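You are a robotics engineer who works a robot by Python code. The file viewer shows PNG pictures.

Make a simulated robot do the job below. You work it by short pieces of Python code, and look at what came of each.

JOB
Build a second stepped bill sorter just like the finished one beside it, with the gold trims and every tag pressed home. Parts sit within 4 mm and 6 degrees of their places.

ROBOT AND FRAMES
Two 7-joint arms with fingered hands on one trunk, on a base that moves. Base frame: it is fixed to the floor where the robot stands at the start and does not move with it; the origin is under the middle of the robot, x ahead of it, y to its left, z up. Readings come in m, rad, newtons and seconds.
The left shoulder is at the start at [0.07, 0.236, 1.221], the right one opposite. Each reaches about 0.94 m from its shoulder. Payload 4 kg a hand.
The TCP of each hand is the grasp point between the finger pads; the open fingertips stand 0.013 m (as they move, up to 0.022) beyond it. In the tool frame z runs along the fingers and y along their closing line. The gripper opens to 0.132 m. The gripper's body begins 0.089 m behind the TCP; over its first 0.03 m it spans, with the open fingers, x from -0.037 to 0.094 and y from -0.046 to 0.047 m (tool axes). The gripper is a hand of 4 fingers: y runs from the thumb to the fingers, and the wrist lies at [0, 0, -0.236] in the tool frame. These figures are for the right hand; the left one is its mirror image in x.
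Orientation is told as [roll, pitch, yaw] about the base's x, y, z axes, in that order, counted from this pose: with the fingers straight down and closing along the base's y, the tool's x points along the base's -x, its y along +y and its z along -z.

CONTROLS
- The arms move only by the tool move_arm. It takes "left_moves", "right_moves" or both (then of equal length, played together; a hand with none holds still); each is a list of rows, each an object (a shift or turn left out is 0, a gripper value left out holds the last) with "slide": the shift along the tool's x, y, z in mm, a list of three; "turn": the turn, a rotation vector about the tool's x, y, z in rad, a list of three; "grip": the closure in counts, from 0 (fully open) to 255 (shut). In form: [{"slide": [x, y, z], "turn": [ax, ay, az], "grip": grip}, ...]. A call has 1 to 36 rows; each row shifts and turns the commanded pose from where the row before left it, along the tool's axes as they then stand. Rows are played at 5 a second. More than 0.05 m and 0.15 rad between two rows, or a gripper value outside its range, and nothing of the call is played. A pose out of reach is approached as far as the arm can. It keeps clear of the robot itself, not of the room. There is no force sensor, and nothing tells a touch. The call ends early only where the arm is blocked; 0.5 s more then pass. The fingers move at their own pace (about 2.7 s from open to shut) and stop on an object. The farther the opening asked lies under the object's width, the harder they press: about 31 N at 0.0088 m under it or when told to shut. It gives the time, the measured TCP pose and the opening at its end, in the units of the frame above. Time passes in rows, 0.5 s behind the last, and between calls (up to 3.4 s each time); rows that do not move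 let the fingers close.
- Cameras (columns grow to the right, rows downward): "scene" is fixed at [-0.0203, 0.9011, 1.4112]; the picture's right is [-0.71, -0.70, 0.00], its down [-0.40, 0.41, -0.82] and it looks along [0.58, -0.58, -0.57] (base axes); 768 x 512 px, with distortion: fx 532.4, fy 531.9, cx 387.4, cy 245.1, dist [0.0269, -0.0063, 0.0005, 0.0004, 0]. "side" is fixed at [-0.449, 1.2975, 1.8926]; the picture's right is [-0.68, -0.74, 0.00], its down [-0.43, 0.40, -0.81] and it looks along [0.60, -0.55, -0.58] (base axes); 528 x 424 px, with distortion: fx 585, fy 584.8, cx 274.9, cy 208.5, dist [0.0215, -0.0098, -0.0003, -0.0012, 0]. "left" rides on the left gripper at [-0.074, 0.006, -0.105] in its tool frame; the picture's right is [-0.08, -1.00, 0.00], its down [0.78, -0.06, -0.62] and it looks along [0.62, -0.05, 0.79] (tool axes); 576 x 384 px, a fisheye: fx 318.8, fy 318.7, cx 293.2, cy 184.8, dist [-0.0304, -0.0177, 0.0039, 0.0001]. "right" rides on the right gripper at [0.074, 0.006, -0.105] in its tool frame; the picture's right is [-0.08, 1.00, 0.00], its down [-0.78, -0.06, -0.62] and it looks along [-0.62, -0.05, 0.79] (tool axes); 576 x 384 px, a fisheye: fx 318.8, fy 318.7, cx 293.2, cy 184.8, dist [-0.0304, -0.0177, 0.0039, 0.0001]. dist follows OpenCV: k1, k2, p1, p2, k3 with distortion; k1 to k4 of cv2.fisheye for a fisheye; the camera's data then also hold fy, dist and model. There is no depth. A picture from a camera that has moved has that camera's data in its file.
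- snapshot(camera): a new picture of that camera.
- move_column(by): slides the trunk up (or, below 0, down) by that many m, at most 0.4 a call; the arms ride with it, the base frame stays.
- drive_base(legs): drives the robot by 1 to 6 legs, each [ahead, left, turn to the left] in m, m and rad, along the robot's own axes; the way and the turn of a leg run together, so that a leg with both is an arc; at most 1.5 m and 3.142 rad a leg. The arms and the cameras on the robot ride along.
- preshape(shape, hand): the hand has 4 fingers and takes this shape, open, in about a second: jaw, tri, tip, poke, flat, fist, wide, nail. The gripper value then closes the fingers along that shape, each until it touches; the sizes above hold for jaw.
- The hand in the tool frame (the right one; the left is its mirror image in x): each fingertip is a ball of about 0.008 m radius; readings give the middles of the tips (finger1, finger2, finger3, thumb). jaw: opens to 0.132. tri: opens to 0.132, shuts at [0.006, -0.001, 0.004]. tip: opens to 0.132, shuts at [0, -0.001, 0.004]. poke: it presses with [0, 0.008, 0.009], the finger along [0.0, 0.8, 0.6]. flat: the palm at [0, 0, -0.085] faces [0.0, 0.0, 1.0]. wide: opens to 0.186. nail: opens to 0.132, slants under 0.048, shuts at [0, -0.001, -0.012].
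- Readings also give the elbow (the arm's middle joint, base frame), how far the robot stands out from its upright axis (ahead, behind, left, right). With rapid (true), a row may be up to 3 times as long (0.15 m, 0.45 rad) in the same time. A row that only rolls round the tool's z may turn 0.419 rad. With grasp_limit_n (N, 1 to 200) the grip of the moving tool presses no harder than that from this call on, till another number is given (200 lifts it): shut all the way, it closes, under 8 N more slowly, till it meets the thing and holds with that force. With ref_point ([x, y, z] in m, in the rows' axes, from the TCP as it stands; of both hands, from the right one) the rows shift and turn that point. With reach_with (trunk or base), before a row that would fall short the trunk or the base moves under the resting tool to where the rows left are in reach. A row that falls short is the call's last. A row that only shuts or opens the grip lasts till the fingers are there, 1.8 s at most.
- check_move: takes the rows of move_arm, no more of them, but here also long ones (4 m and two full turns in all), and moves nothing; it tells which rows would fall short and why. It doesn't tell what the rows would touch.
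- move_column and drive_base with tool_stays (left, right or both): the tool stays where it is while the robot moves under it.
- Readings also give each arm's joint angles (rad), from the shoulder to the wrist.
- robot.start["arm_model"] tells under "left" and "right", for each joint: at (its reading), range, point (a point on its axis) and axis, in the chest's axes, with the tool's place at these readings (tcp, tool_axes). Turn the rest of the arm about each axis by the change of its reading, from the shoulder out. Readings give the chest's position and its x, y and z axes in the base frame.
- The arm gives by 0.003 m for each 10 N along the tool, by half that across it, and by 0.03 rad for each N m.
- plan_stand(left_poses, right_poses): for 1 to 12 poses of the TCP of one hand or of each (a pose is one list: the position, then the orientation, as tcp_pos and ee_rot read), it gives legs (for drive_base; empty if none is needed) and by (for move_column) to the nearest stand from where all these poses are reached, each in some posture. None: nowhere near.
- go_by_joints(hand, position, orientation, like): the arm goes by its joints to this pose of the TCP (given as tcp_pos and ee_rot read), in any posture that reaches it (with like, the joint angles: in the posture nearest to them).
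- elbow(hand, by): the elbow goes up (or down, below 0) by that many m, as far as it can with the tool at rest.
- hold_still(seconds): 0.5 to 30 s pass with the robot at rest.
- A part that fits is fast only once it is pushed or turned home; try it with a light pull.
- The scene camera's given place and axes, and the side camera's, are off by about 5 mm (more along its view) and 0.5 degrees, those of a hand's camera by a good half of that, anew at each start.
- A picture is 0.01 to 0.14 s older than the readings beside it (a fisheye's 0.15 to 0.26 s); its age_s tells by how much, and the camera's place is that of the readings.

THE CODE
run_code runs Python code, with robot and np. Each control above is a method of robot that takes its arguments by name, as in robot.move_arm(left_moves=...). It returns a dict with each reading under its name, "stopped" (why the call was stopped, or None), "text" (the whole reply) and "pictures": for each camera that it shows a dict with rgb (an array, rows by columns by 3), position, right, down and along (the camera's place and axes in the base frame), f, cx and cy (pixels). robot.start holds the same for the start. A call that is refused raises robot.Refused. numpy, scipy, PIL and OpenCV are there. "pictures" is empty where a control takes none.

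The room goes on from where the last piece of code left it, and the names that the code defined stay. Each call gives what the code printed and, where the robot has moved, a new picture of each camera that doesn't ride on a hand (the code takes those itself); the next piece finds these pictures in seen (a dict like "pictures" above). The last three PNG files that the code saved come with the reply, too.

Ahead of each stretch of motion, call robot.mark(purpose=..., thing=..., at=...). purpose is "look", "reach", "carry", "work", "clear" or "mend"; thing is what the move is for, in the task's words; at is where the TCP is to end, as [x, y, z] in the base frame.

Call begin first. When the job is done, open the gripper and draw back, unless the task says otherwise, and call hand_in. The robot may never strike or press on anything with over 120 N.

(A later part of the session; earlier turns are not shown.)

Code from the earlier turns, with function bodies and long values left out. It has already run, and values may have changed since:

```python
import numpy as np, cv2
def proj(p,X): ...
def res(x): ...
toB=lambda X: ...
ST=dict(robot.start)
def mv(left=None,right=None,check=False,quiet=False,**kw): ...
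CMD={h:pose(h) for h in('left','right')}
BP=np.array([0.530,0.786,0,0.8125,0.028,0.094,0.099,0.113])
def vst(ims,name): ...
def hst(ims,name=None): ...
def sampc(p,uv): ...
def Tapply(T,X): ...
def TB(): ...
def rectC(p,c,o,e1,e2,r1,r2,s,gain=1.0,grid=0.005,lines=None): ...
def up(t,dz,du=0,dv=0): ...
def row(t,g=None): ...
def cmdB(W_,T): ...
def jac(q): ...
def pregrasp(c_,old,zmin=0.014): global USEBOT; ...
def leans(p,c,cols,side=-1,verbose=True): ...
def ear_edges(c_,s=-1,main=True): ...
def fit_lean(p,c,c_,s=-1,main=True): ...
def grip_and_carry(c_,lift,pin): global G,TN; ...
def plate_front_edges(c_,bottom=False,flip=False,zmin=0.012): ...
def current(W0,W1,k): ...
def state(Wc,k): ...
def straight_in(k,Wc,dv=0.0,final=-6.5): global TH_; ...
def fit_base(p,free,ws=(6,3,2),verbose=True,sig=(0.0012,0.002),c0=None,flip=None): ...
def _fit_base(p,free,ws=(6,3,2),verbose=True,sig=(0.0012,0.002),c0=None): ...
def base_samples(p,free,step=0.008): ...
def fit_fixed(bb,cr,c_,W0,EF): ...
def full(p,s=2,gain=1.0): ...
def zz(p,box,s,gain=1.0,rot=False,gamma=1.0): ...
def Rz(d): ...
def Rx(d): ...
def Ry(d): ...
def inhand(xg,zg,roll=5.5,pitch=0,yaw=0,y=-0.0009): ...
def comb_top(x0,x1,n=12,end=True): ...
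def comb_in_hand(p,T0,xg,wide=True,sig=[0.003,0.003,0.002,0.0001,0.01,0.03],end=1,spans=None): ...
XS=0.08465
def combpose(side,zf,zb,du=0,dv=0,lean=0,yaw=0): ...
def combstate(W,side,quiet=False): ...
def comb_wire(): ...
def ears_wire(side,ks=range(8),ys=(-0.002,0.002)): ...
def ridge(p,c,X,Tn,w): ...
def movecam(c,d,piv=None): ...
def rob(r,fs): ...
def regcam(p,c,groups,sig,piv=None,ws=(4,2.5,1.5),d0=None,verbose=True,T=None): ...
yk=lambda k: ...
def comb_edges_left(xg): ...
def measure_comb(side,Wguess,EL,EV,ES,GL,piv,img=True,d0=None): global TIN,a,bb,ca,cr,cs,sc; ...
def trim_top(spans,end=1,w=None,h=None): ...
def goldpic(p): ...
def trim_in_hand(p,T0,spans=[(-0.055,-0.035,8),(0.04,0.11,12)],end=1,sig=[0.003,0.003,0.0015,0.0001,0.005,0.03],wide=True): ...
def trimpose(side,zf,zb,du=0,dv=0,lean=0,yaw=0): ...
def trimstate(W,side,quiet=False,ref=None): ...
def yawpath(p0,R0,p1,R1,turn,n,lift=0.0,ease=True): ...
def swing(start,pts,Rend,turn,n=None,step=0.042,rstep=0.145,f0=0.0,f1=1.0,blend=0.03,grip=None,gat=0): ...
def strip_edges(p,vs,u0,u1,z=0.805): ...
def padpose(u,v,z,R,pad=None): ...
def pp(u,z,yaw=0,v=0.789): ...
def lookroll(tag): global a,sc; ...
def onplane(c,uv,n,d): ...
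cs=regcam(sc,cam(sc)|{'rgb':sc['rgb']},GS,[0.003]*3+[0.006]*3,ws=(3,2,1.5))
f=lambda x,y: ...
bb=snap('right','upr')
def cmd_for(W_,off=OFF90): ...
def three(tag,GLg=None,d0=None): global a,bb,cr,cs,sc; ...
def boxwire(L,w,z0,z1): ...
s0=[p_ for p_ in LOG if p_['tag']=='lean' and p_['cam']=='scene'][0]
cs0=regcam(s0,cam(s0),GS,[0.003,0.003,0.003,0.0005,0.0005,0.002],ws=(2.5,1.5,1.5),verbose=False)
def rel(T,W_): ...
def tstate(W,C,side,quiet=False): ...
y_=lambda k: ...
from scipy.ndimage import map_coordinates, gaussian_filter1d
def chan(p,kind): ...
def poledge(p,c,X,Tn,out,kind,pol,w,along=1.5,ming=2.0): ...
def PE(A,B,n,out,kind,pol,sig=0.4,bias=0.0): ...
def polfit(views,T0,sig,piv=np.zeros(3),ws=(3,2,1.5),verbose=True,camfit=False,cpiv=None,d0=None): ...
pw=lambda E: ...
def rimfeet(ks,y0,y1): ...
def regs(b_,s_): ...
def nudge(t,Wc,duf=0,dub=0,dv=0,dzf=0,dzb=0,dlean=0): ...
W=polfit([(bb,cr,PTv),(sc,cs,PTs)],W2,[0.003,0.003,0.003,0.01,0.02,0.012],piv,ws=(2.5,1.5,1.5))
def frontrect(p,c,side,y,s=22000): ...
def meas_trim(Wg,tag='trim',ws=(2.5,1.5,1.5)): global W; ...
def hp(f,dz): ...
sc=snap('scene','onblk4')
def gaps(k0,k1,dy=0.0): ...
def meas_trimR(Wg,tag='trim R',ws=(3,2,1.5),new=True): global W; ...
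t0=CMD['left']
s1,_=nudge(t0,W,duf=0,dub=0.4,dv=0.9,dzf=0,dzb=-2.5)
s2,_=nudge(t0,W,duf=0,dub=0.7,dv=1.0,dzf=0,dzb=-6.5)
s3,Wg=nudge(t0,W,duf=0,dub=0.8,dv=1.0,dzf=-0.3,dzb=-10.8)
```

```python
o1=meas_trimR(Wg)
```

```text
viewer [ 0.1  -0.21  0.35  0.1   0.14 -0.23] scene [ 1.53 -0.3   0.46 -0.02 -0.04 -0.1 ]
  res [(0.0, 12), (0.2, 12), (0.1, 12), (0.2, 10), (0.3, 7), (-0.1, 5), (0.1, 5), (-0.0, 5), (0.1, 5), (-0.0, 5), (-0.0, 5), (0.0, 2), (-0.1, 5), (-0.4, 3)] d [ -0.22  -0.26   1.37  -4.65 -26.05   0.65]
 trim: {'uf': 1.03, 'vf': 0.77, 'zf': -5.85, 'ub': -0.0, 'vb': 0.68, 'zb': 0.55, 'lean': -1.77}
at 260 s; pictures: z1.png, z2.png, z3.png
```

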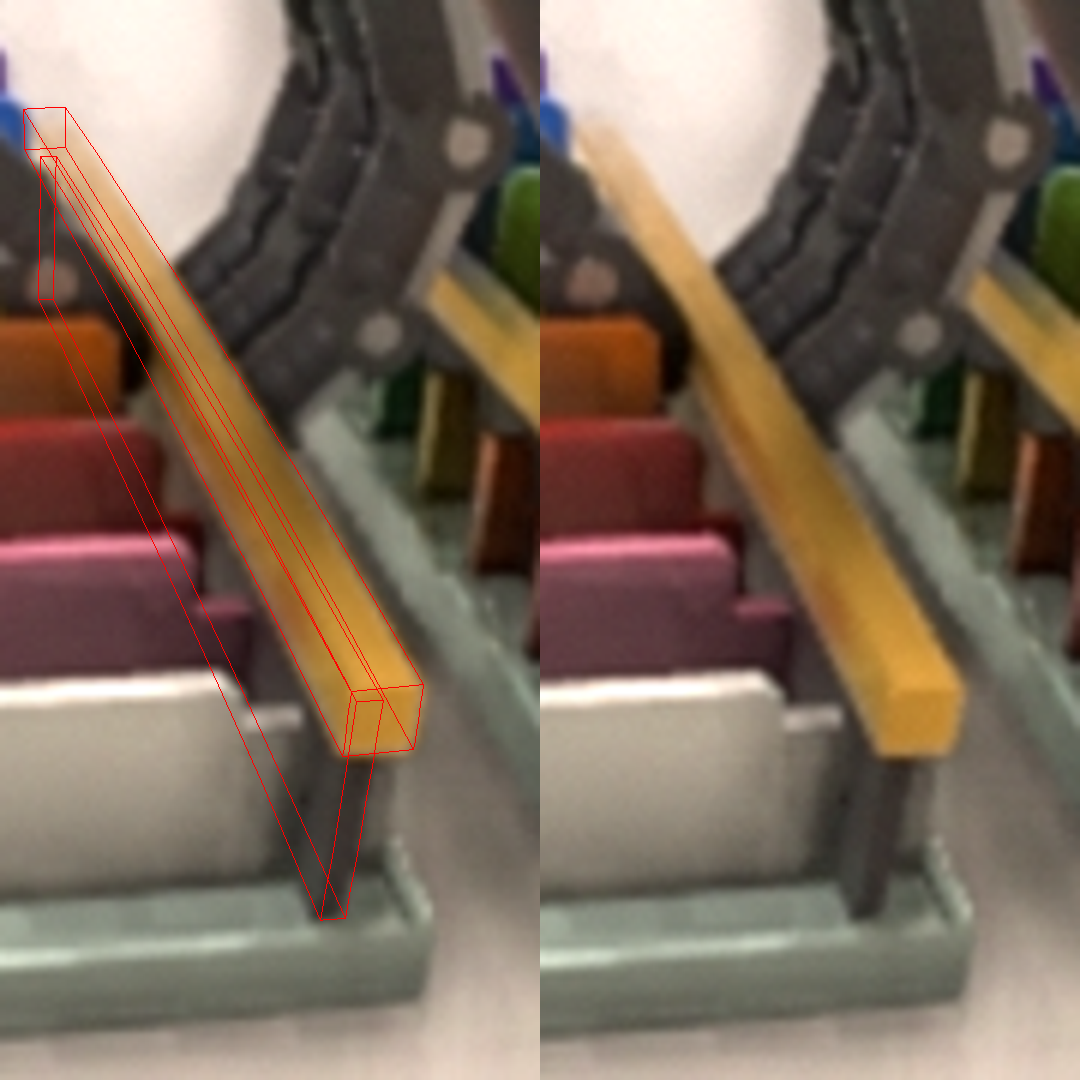

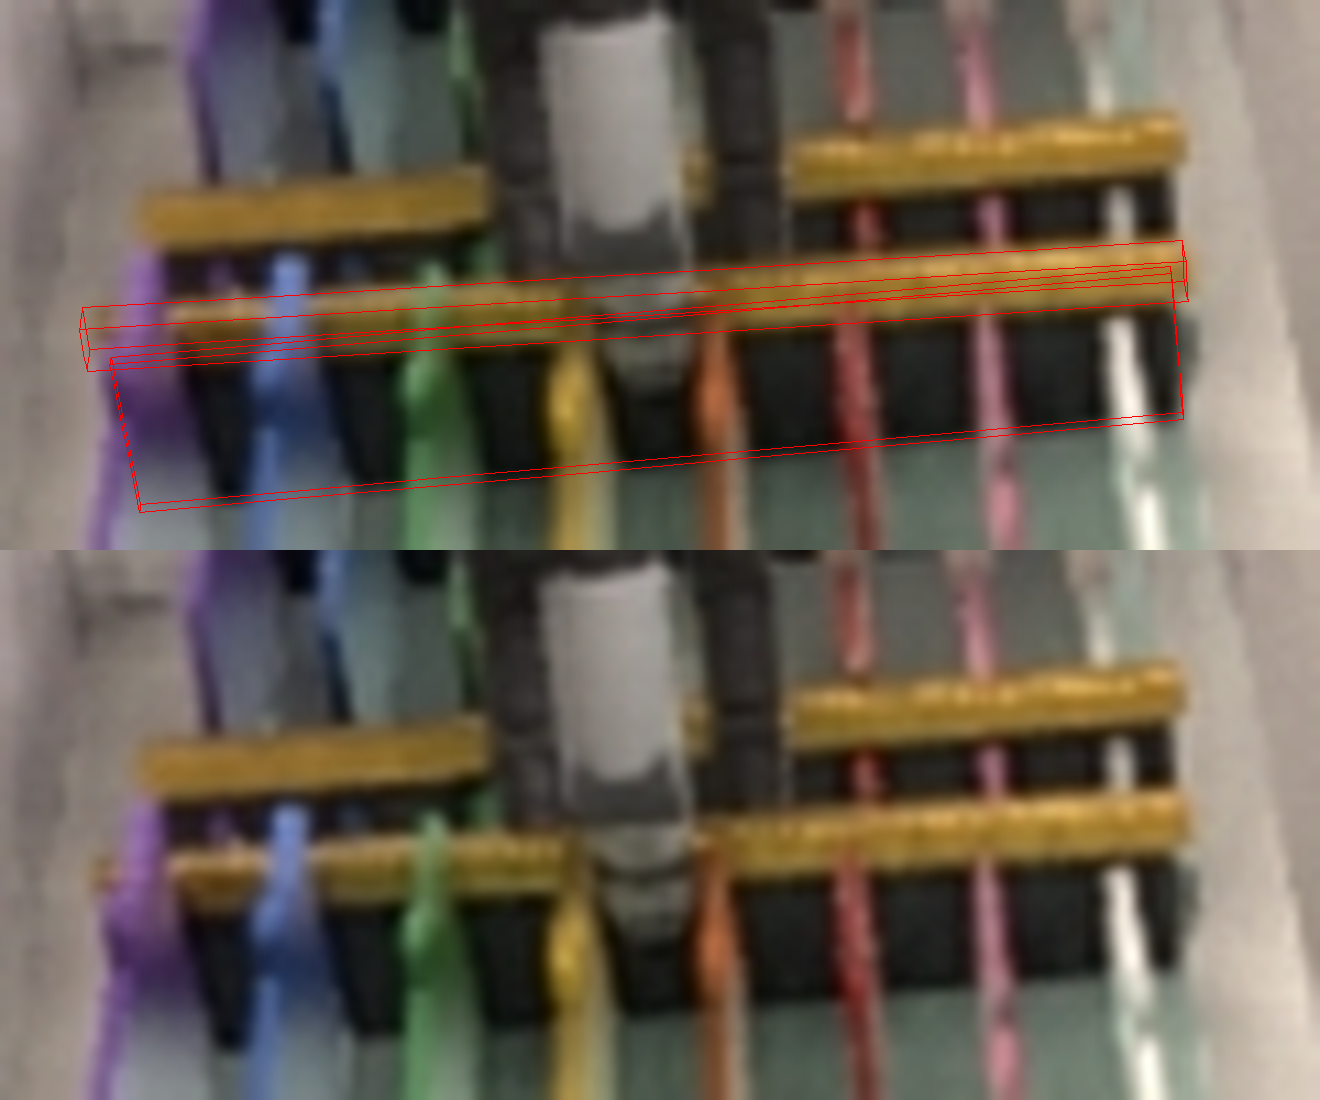

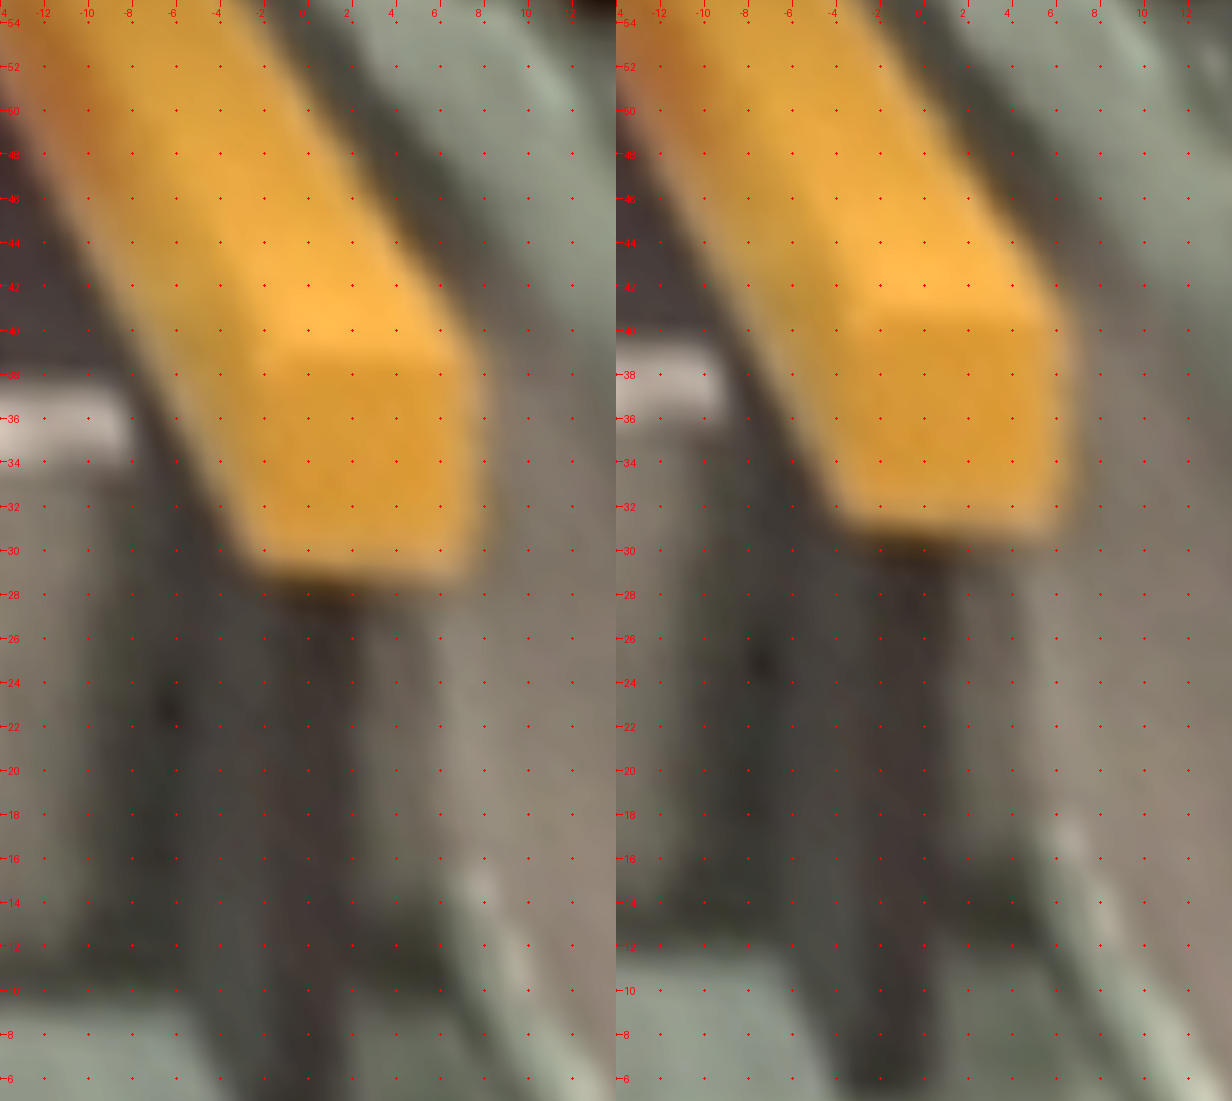

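```python
t0=CMD['left']
s1,_=nudge(t0,W,duf=-0.3,dub=0.0,dv=0.9,dzf=0.5,dzb=0.5)
s2,_=nudge(t0,W,duf=-0.3,dub=0.0,dv=0.9,dzf=-0.8,dzb=-3.6)
_,Wg=nudge(t0,W,duf=-0.3,dub=0.0,dv=0.5,dzf=0,dzb=-2.5)
r=mv(left=[row(s1),row(s2)])
```

```text
left T [0.6153 0.7866 0.8526] rpyT [  5.16   0.23 -90.42] gap 0.0048 q [1.583, 0.199, -1.969, 1.19, -1.11, 0.159, 1.468] elb [0.33 0.7  1.26]
   err mm [-1.7 -0.5 -0.8] deg [ 0.15 -0.13  0.24] rows 2 t 260.6
at 261 s; pictures: scene, side
```

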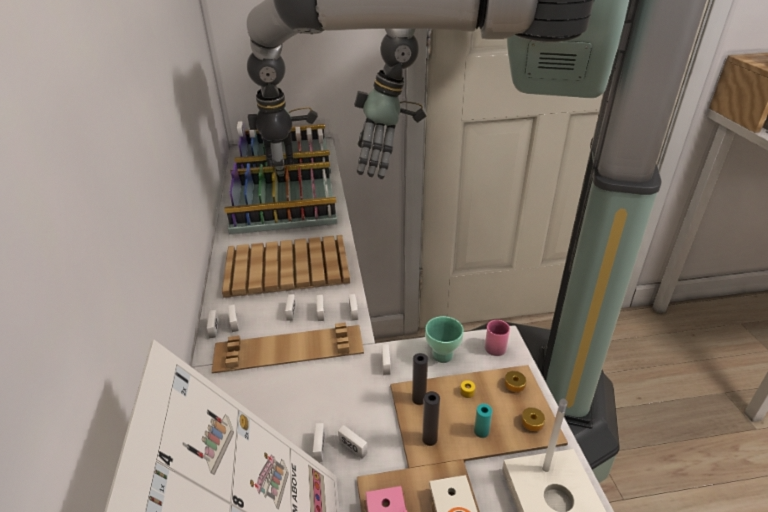

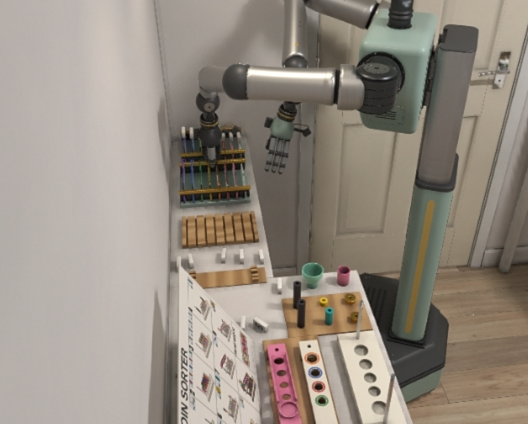

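```python
o1=meas_trimR(Wg,ws=(4,2.5,1.5))
```

```text
viewer [ 0.15 -0.39  0.32 -0.02  0.09 -0.23] scene [ 1.62 -0.37  0.48 -0.03 -0.04 -0.06]
  res [(0.1, 11), (0.2, 12), (0.1, 11), (0.2, 12), (0.4, 4), (-0.1, 5), (0.1, 5), (0.1, 5), (0.1, 4), (-0.0, 5), (-0.2, 4), (0.0, 5), (-0.0, 5), None] d [-0.18  0.34 -0.62 -3.98  6.76  2.84]
 trim: {'uf': 0.72, 'vf': 1.03, 'zf': -5.7, 'ub': -0.61, 'vb': 1.01, 'zb': -3.37, 'lean': -2.0}
at 261 s; pictures: z1.png, z2.png, z3.png
```

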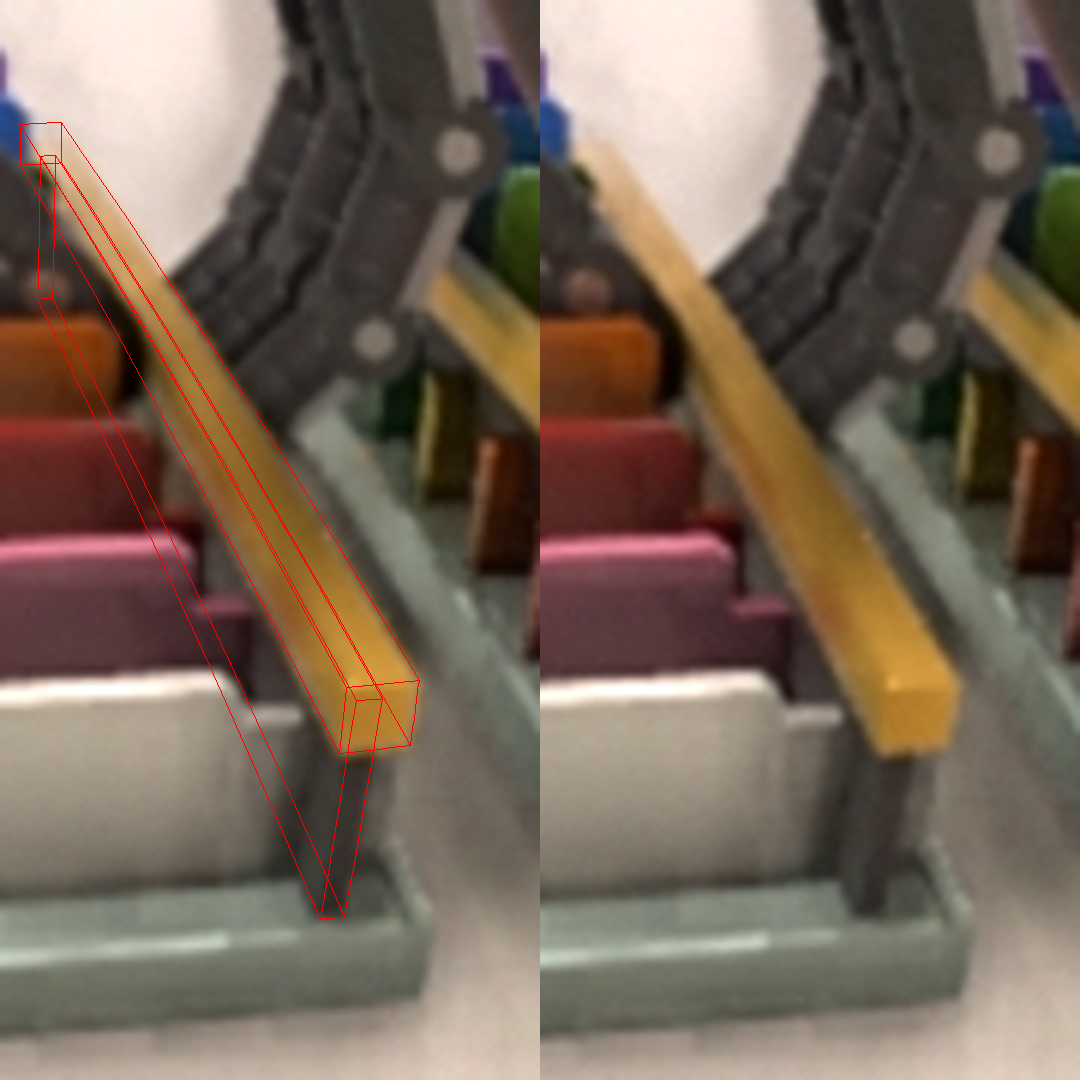

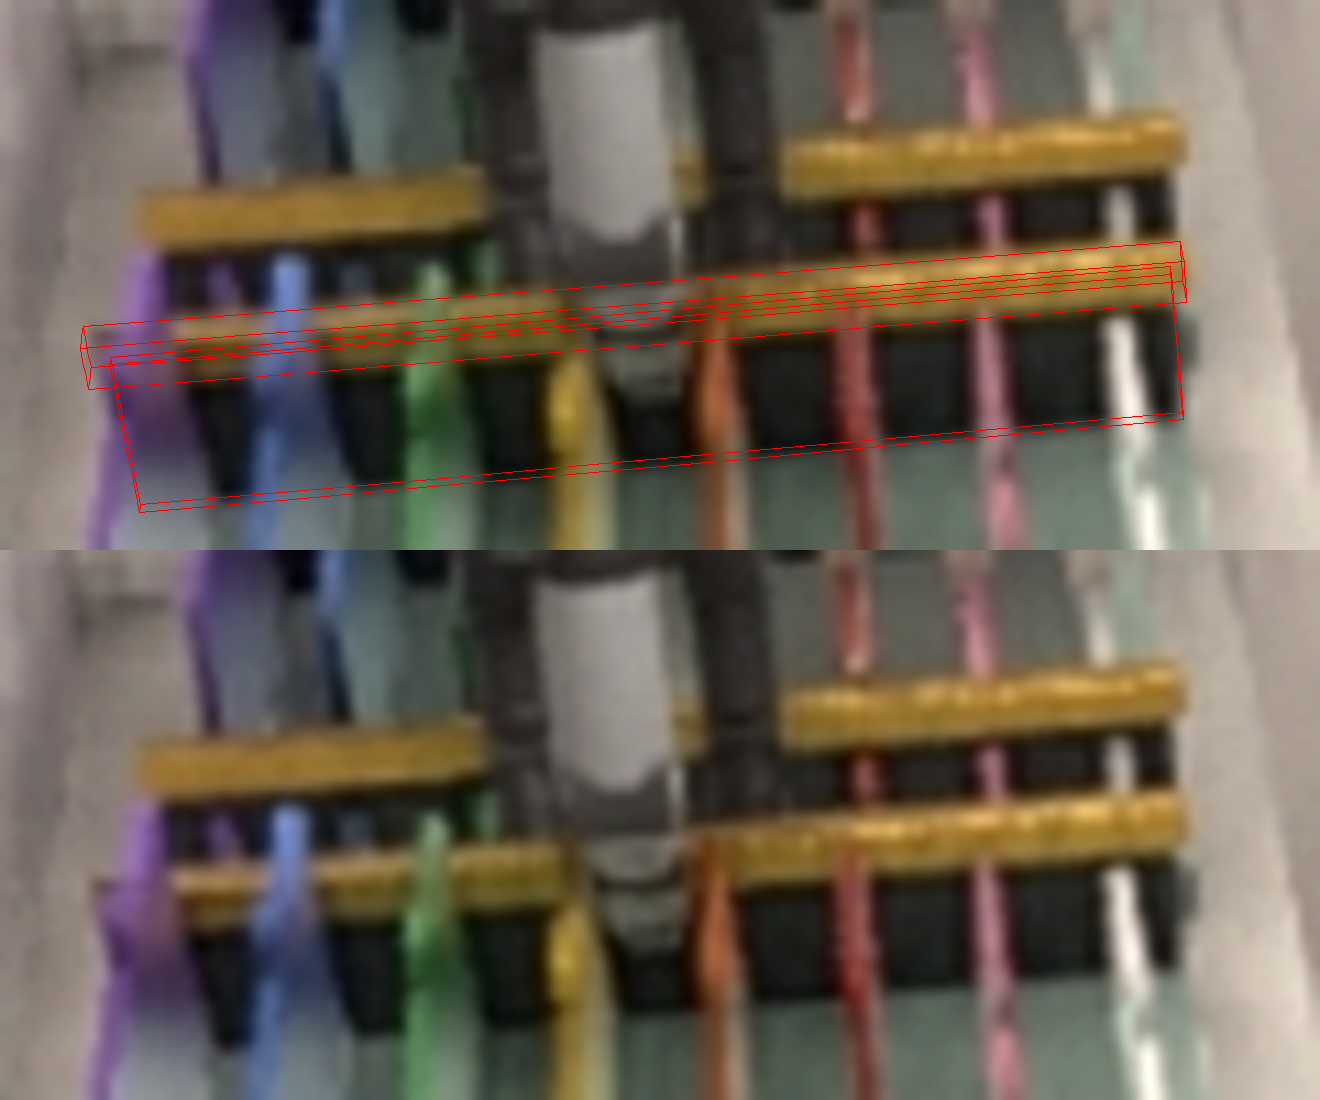

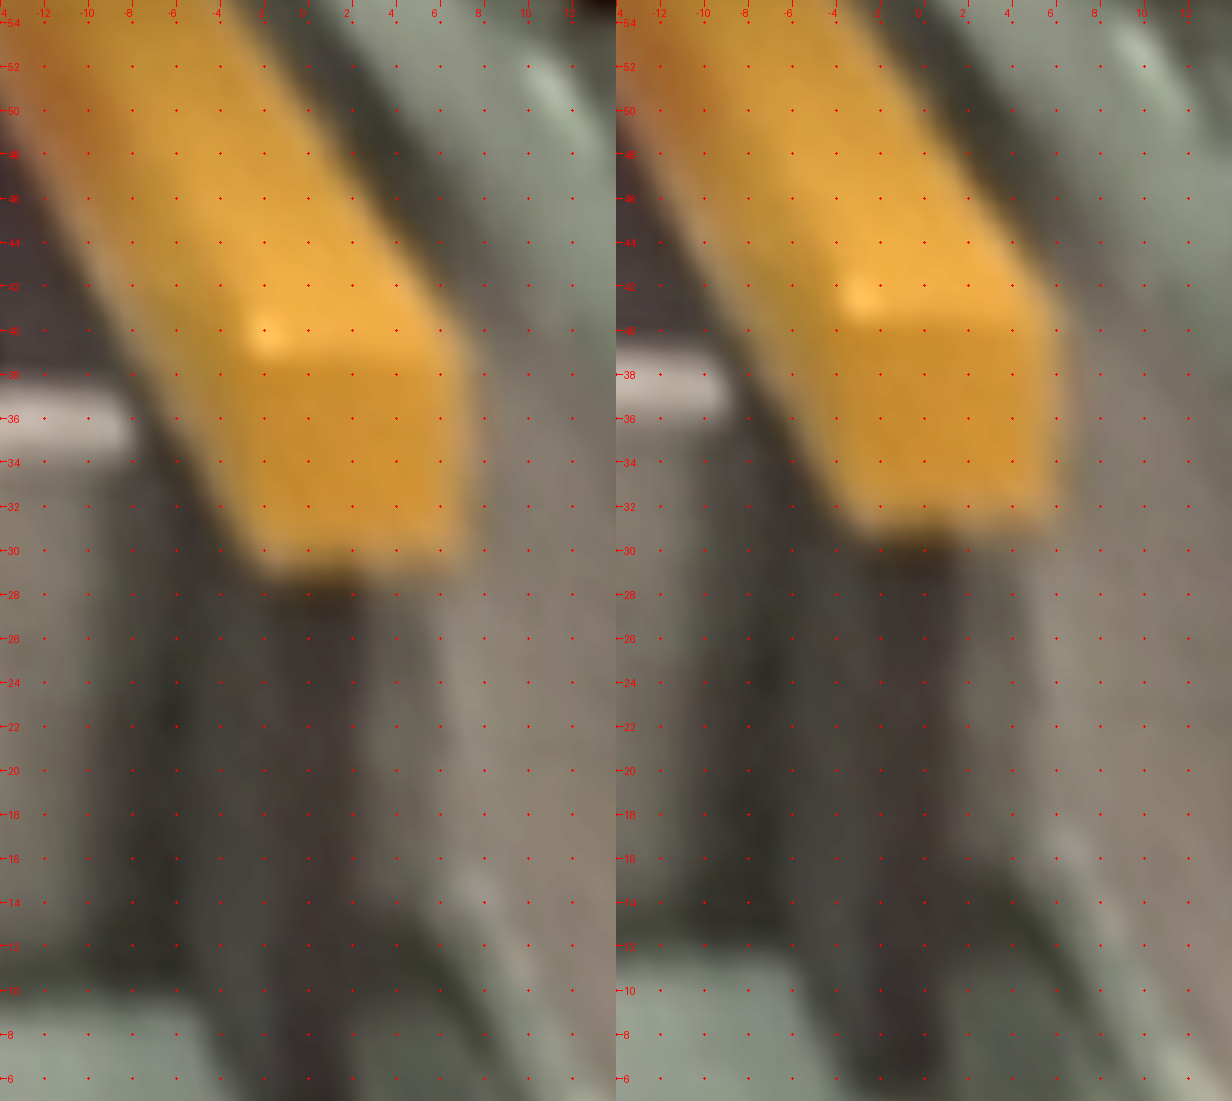

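```python
t0=CMD['left']
s1,_=nudge(t0,W,duf=-0.2,dub=0.3,dv=-0.6,dzf=-1.0,dzb=-4.0)
s2,_=nudge(t0,W,duf=-0.2,dub=0.3,dv=-0.7,dzf=-4.0,dzb=-7.0)
s3,_=nudge(t0,W,duf=-0.2,dub=0.3,dv=-0.7,dzf=-7.0,dzb=-10.0)
_,Wg=nudge(t0,W,duf=-0.2,dub=0.3,dv=-0.5,dzf=0,dzb=-2.4)
r=mv(left=[row(s1),row(s2),row(s3)])
```

```text
left T [0.617  0.7876 0.8521] rpyT [  5.27  -0.63 -90.48] gap 0.0054 q [1.574, 0.188, -1.97, 1.155, -1.112, 0.182, 1.449] elb [0.33 0.69 1.26]
   err mm [-0.1  1.2  7.2] deg [ 0.04 -0.24  0.31] rows 3 t 261.5
at 261 s; pictures: scene, side
```

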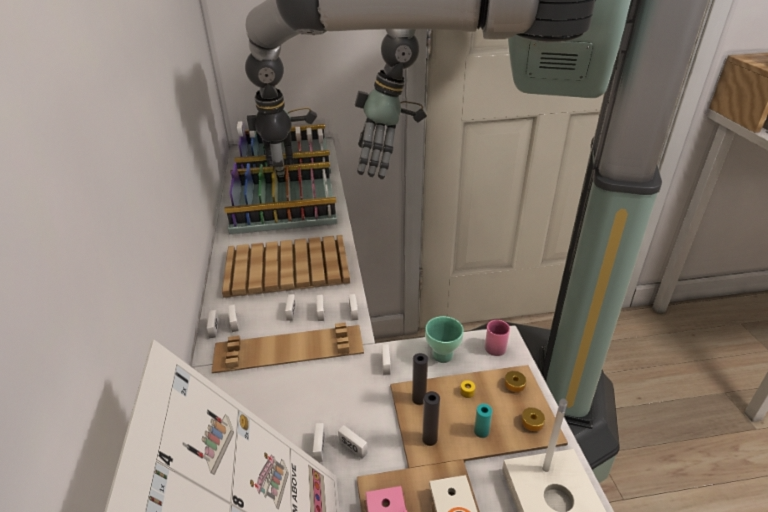

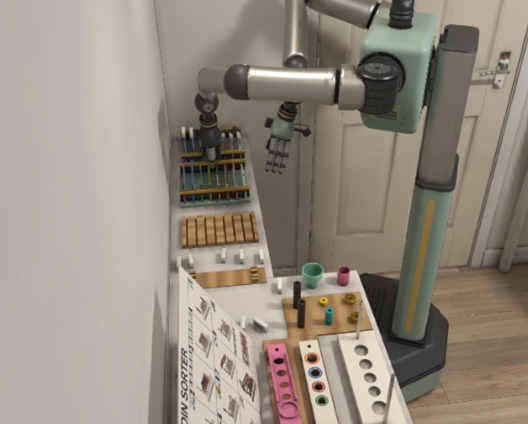

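```python
o1=meas_trimR(Wg); bb_p,sc_p=bb,sc
```

```text
viewer [-0.2  -0.37  0.23 -0.06  0.23  0.05] scene [ 1.59 -0.4   0.46 -0.03 -0.04 -0.02]
  res [(0.0, 12), (0.1, 12), (0.1, 11), (0.4, 10), (0.4, 4), (-0.1, 5), (0.2, 5), (0.2, 5), (0.3, 2), (0.0, 5), (0.1, 4), (-0.0, 5), (0.1, 5), None] d [  0.17   0.74   1.13  -4.4  -13.34   4.6 ]
 trim: {'uf': 0.35, 'vf': 0.77, 'zf': -6.11, 'ub': -1.64, 'vb': 0.74, 'zb': -3.16, 'lean': -2.25}
at 261 s; pictures: z1.png, z2.png, z3.png
```

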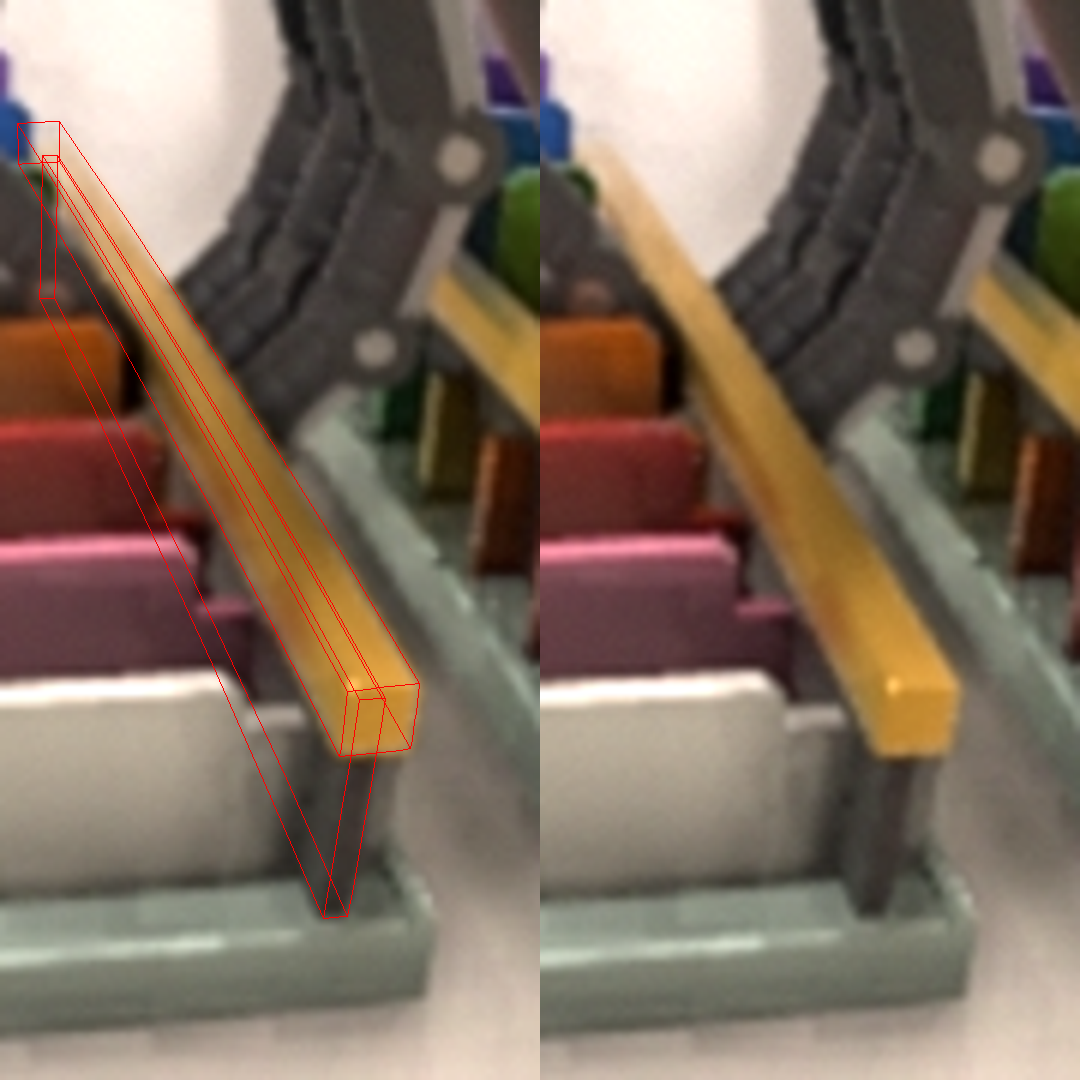

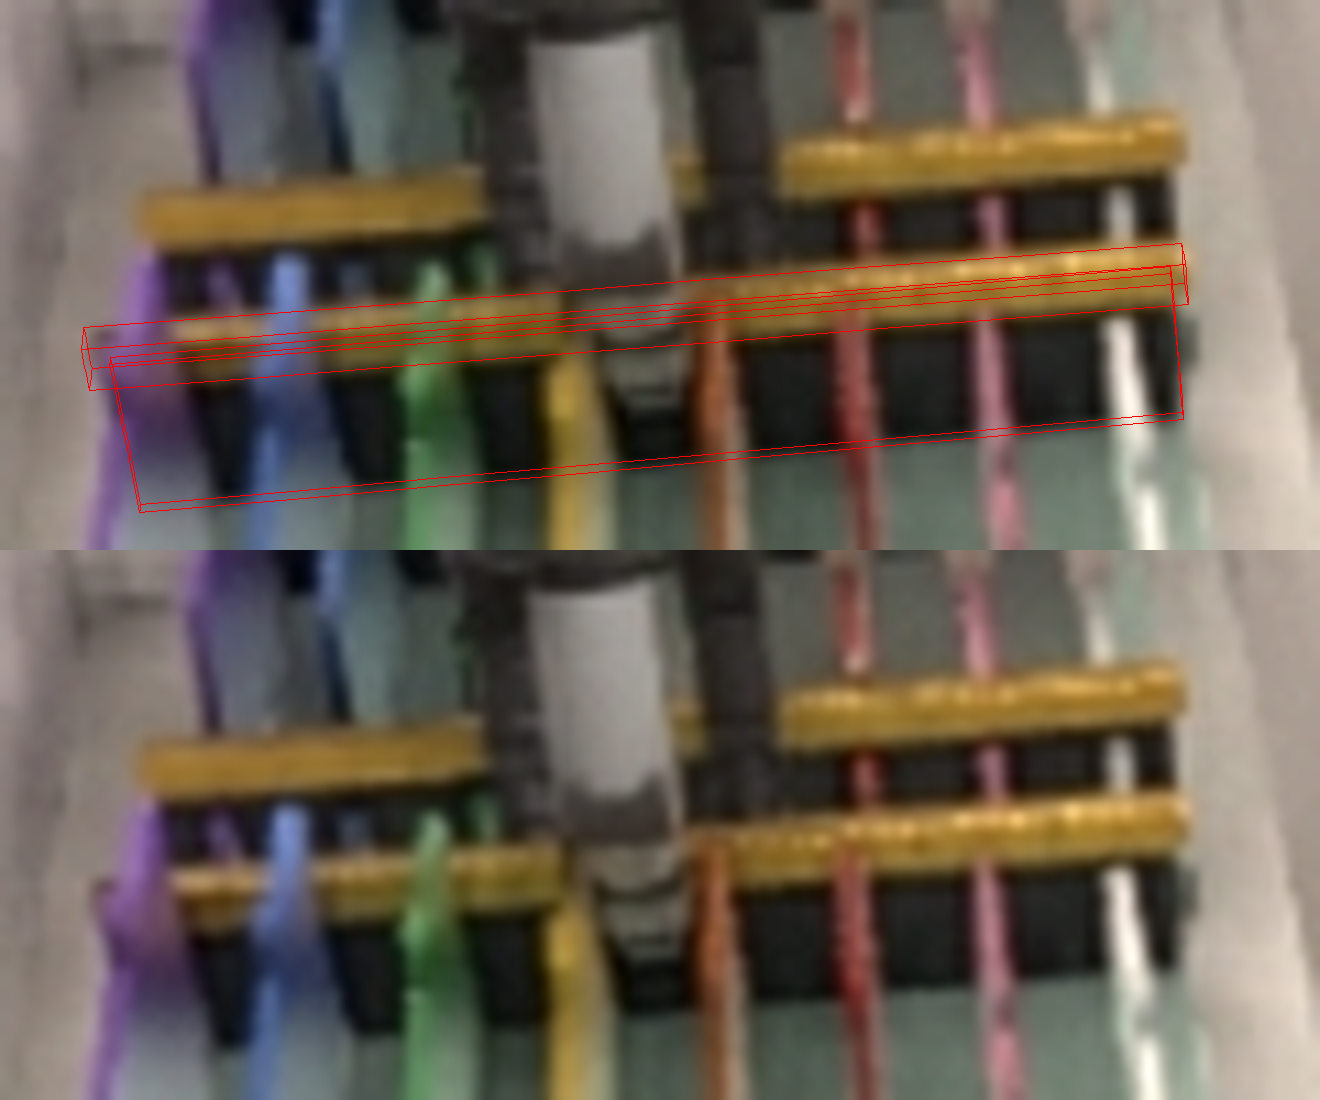

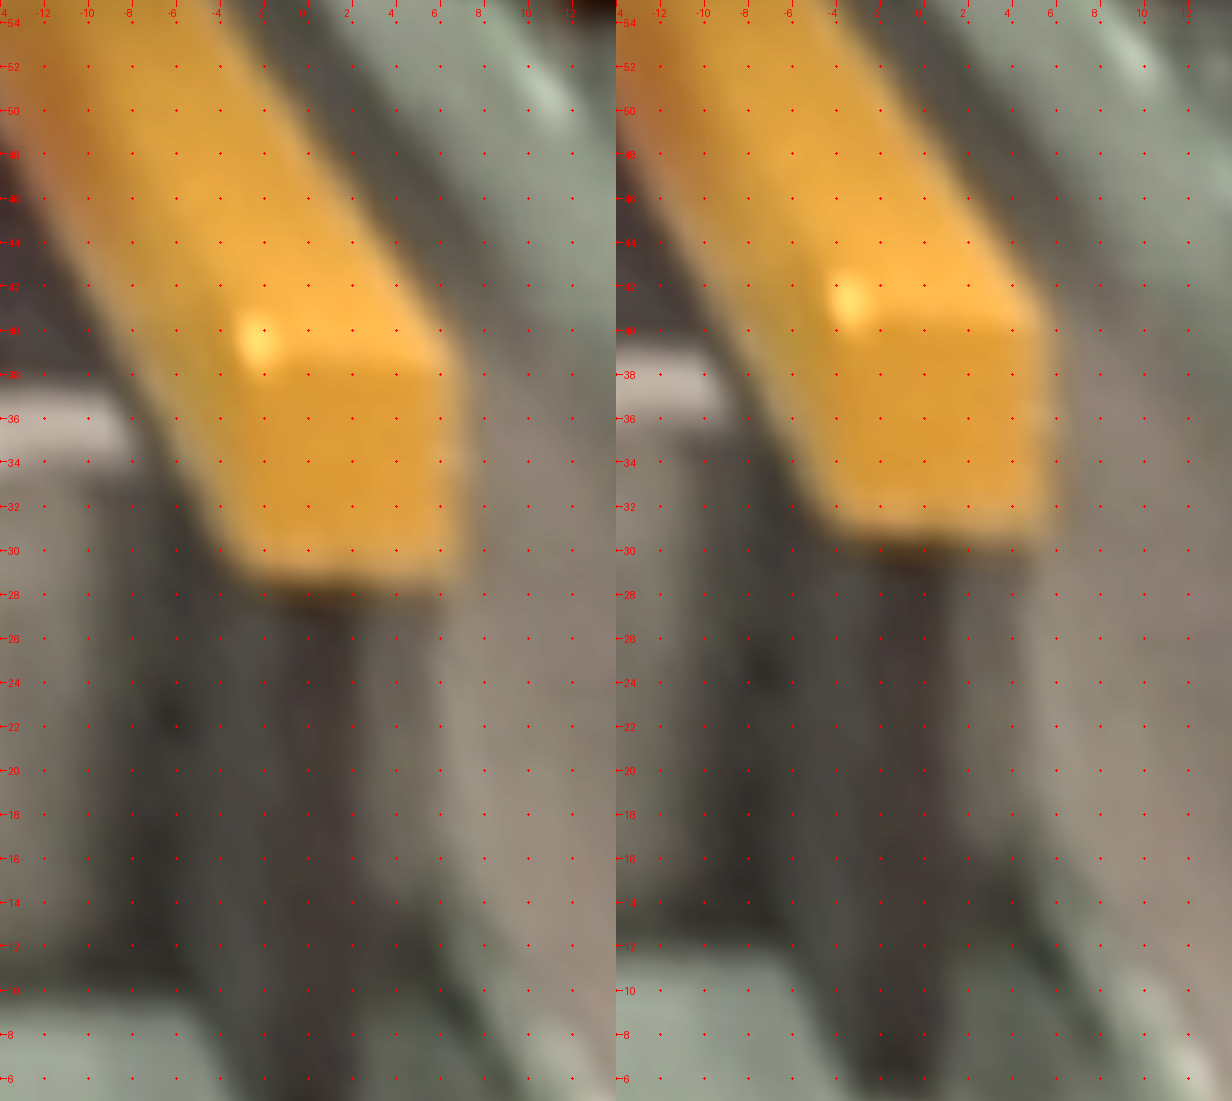

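```python
def siderect(p,c,T,x,s=5200,gain=1.8): return rectC(p,c,Tapply(T,np.array([x,0,0])),-T[1][:,1],(0,0,1),(-0.125,0.125),(-0.012,0.052),s,gain=gain,grid=0.005)
vst([siderect(sc,cs,TB(),XS-0.002),siderect(s0,cs0,TB(),XS-0.002),siderect(sc,cs,TB(),-XS-0.002)],'z1.png')
def band(p,c,T,x,ys):
    zs=np.arange(-0.008,0.052,0.0002); out=[]
    for y in ys:
        pr=np.mean([sampc(p,proj(c,Tapply(T,np.c_[np.full(len(zs),x),np.full(len(zs),y+dy),zs]))) for dy in np.linspace(-0.003,0.003,5)],0)
        L=gaussian_filter1d(pr@[0.3,0.59,0.11],3,order=1); R_=gaussian_filter1d(pr[:,0],3,order=1)
        def pk(g,lo,hi):
            m=(zs>lo)&(zs<hi); i=np.where(m)[0][np.argmax(g[m])]; s_=slice(i-8,i+9); ww=np.maximum(g[s_]-0.5*g[i],0); return ww@zs[s_]/ww.sum()*1000
        out.append((round(y*1000),round(pk(-L,-0.004,0.008),1),round(pk(R_,0.024,0.036),1),round(pk(-R_,0.038,0.05),1)))
    return out
ys=[(k-3)*BP[4] for k in range(7)]
print(band(sc,cs,TB(),XS-0.002,[y-0.003 for y in ys])); print(band(sc,cs,TB(),-XS-0.002,ys))
```

```text
[(-87, np.float64(2.9), np.float64(31.5), np.float64(45.2)), (-59, np.float64(2.9), np.float64(31.7), np.float64(46.4)), (-31, np.float64(2.8), np.float64(31.7), np.float64(47.1)), (-3, np.float64(3.0), np.float64(34.8), np.float64(42.6)), (25, np.float64(3.2), np.float64(31.5), np.float64(45.3)), (53, np.float64(3.9), np.float64(32.1), np.float64(45.8)), (81, np.float64(6.6), np.float64(32.1), np.float64(47.1))]
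[(-84, np.float64(2.3), np.float64(31.0), np.float64(45.5)), (-56, np.float64(-4.3), np.float64(31.0), np.float64(46.3)), (-28, np.float64(2.9), np.float64(30.3), np.float64(46.7)), (0, np.float64(3.3), np.float64(30.8), np.float64(43.0)), (28, np.float64(2.5), np.float64(31.3), np.float64(43.0)), (56, np.float64(2.8), np.float64(30.6), np.float64(42.0)), (84, np.float64(3.1), np.float64(30.6), np.float64(40.8))]
at 261 s; pictures: z1.png
```

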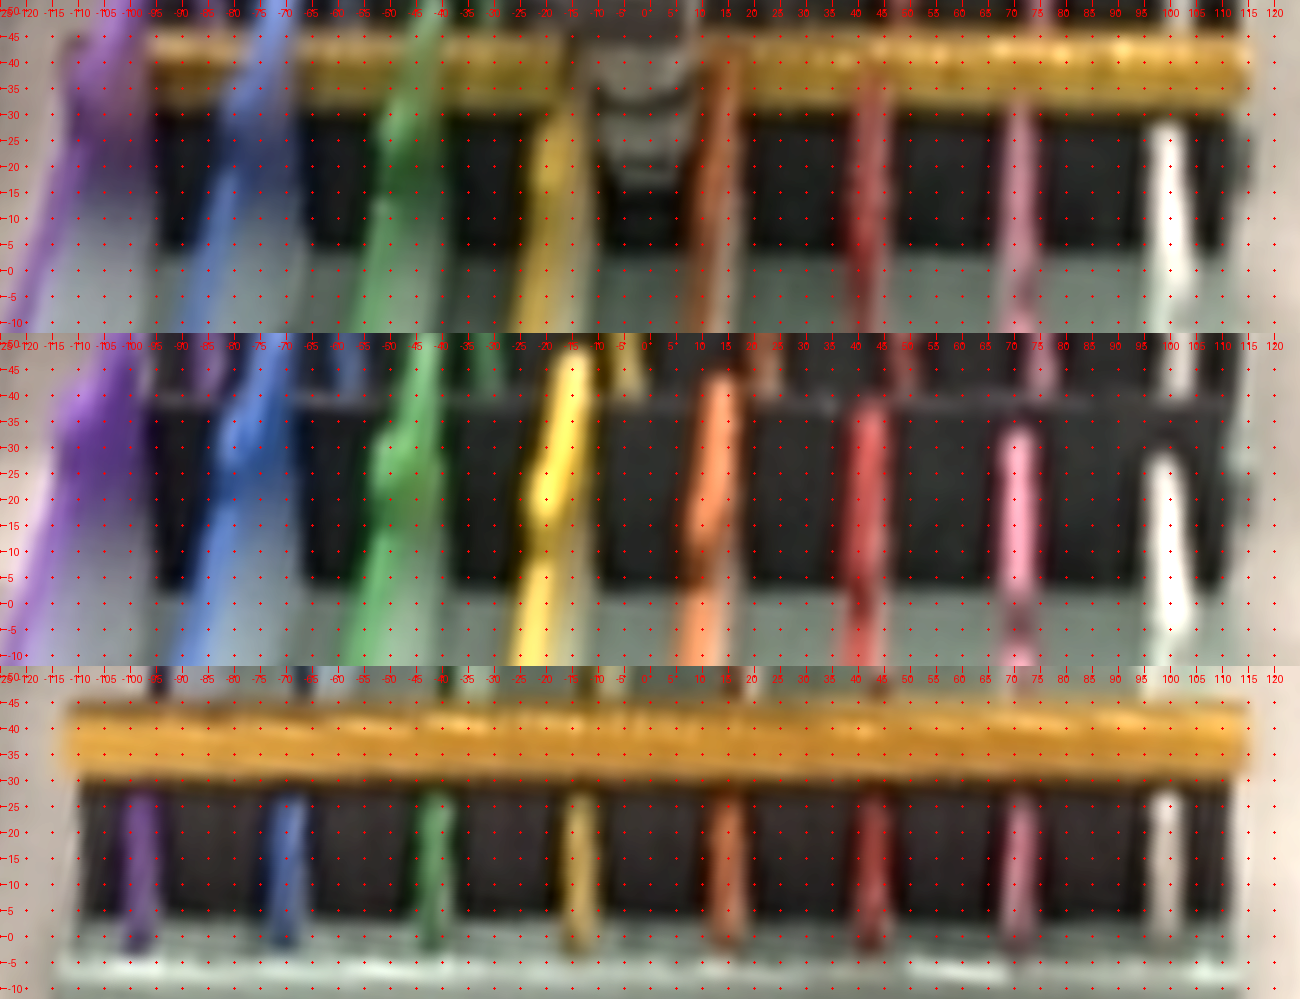

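```python
t0=CMD['left']
r=mv(left=[row(up(t0,0.007)),row(up(t0,0.0128))]); print(ST['left_fingertips'])
```

```text
left T [0.6168 0.7855 0.8551] rpyT [  5.1   -0.86 -90.31] gap 0.0053 q [1.581, 0.195, -1.963, 1.171, -1.124, 0.18, 1.454] elb [0.34 0.7  1.26]
   err mm [-0.3 -0.9 -2.6] deg [-0.19 -0.06  0.48] rows 2 t 262.3
[[-0.0237, 0.0102, 0.0048], [0.0001, 0.0103, 0.005], [0.0235, 0.0097, 0.005], [0.0001, -0.0113, 0.0035]]
at 262 s; pictures: scene, side
```

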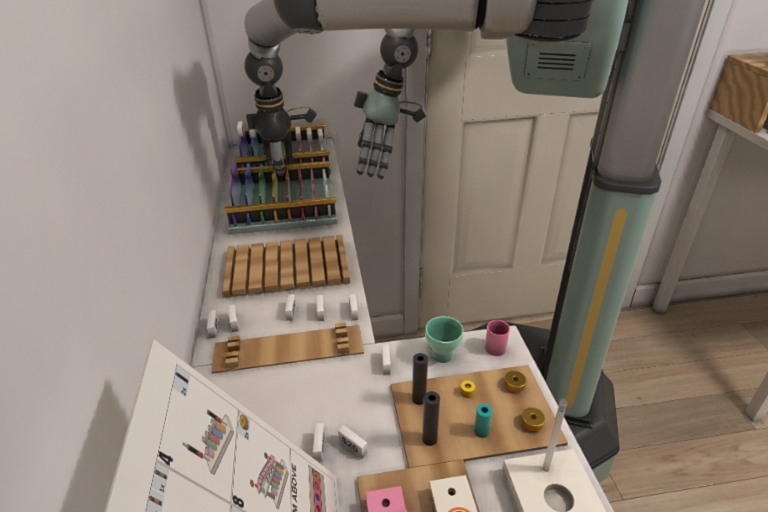

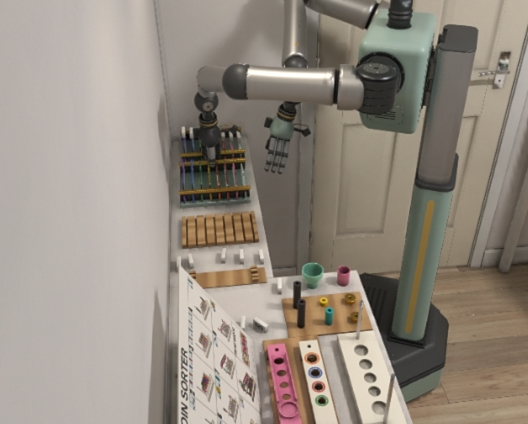

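```python
cs_p=cs; three('pull R')
vst([siderect(sc_p,cs_p,TB(),XS-0.002),siderect(sc,cs,TB(),XS-0.002)],'z1.png')
print([(y,float(b),float(t)) for y,b,t,_ in band(sc,cs,TB(),XS-0.002,[y-0.003 for y in ys])])
hst([zz(bb_p,(175,125,235,215),9,gain=1.7,rot=True),zz(bb,(175,125,235,215),9,gain=1.7,rot=True)]).save('z2.png')
```

```text
viewer [ 0.61  0.    0.13  0.08  0.03 -0.76] scene [ 1.79 -0.36  0.24 -0.02 -0.04 -0.11]
[(-87, 4.9, 32.1), (-59, 5.1, 32.5), (-31, 5.1, 33.7), (-3, 5.2, 25.6), (25, 4.7, 32.5), (53, 6.3, 32.7), (81, 7.0, 32.5)]
at 262 s; pictures: z1.png, z2.png
```

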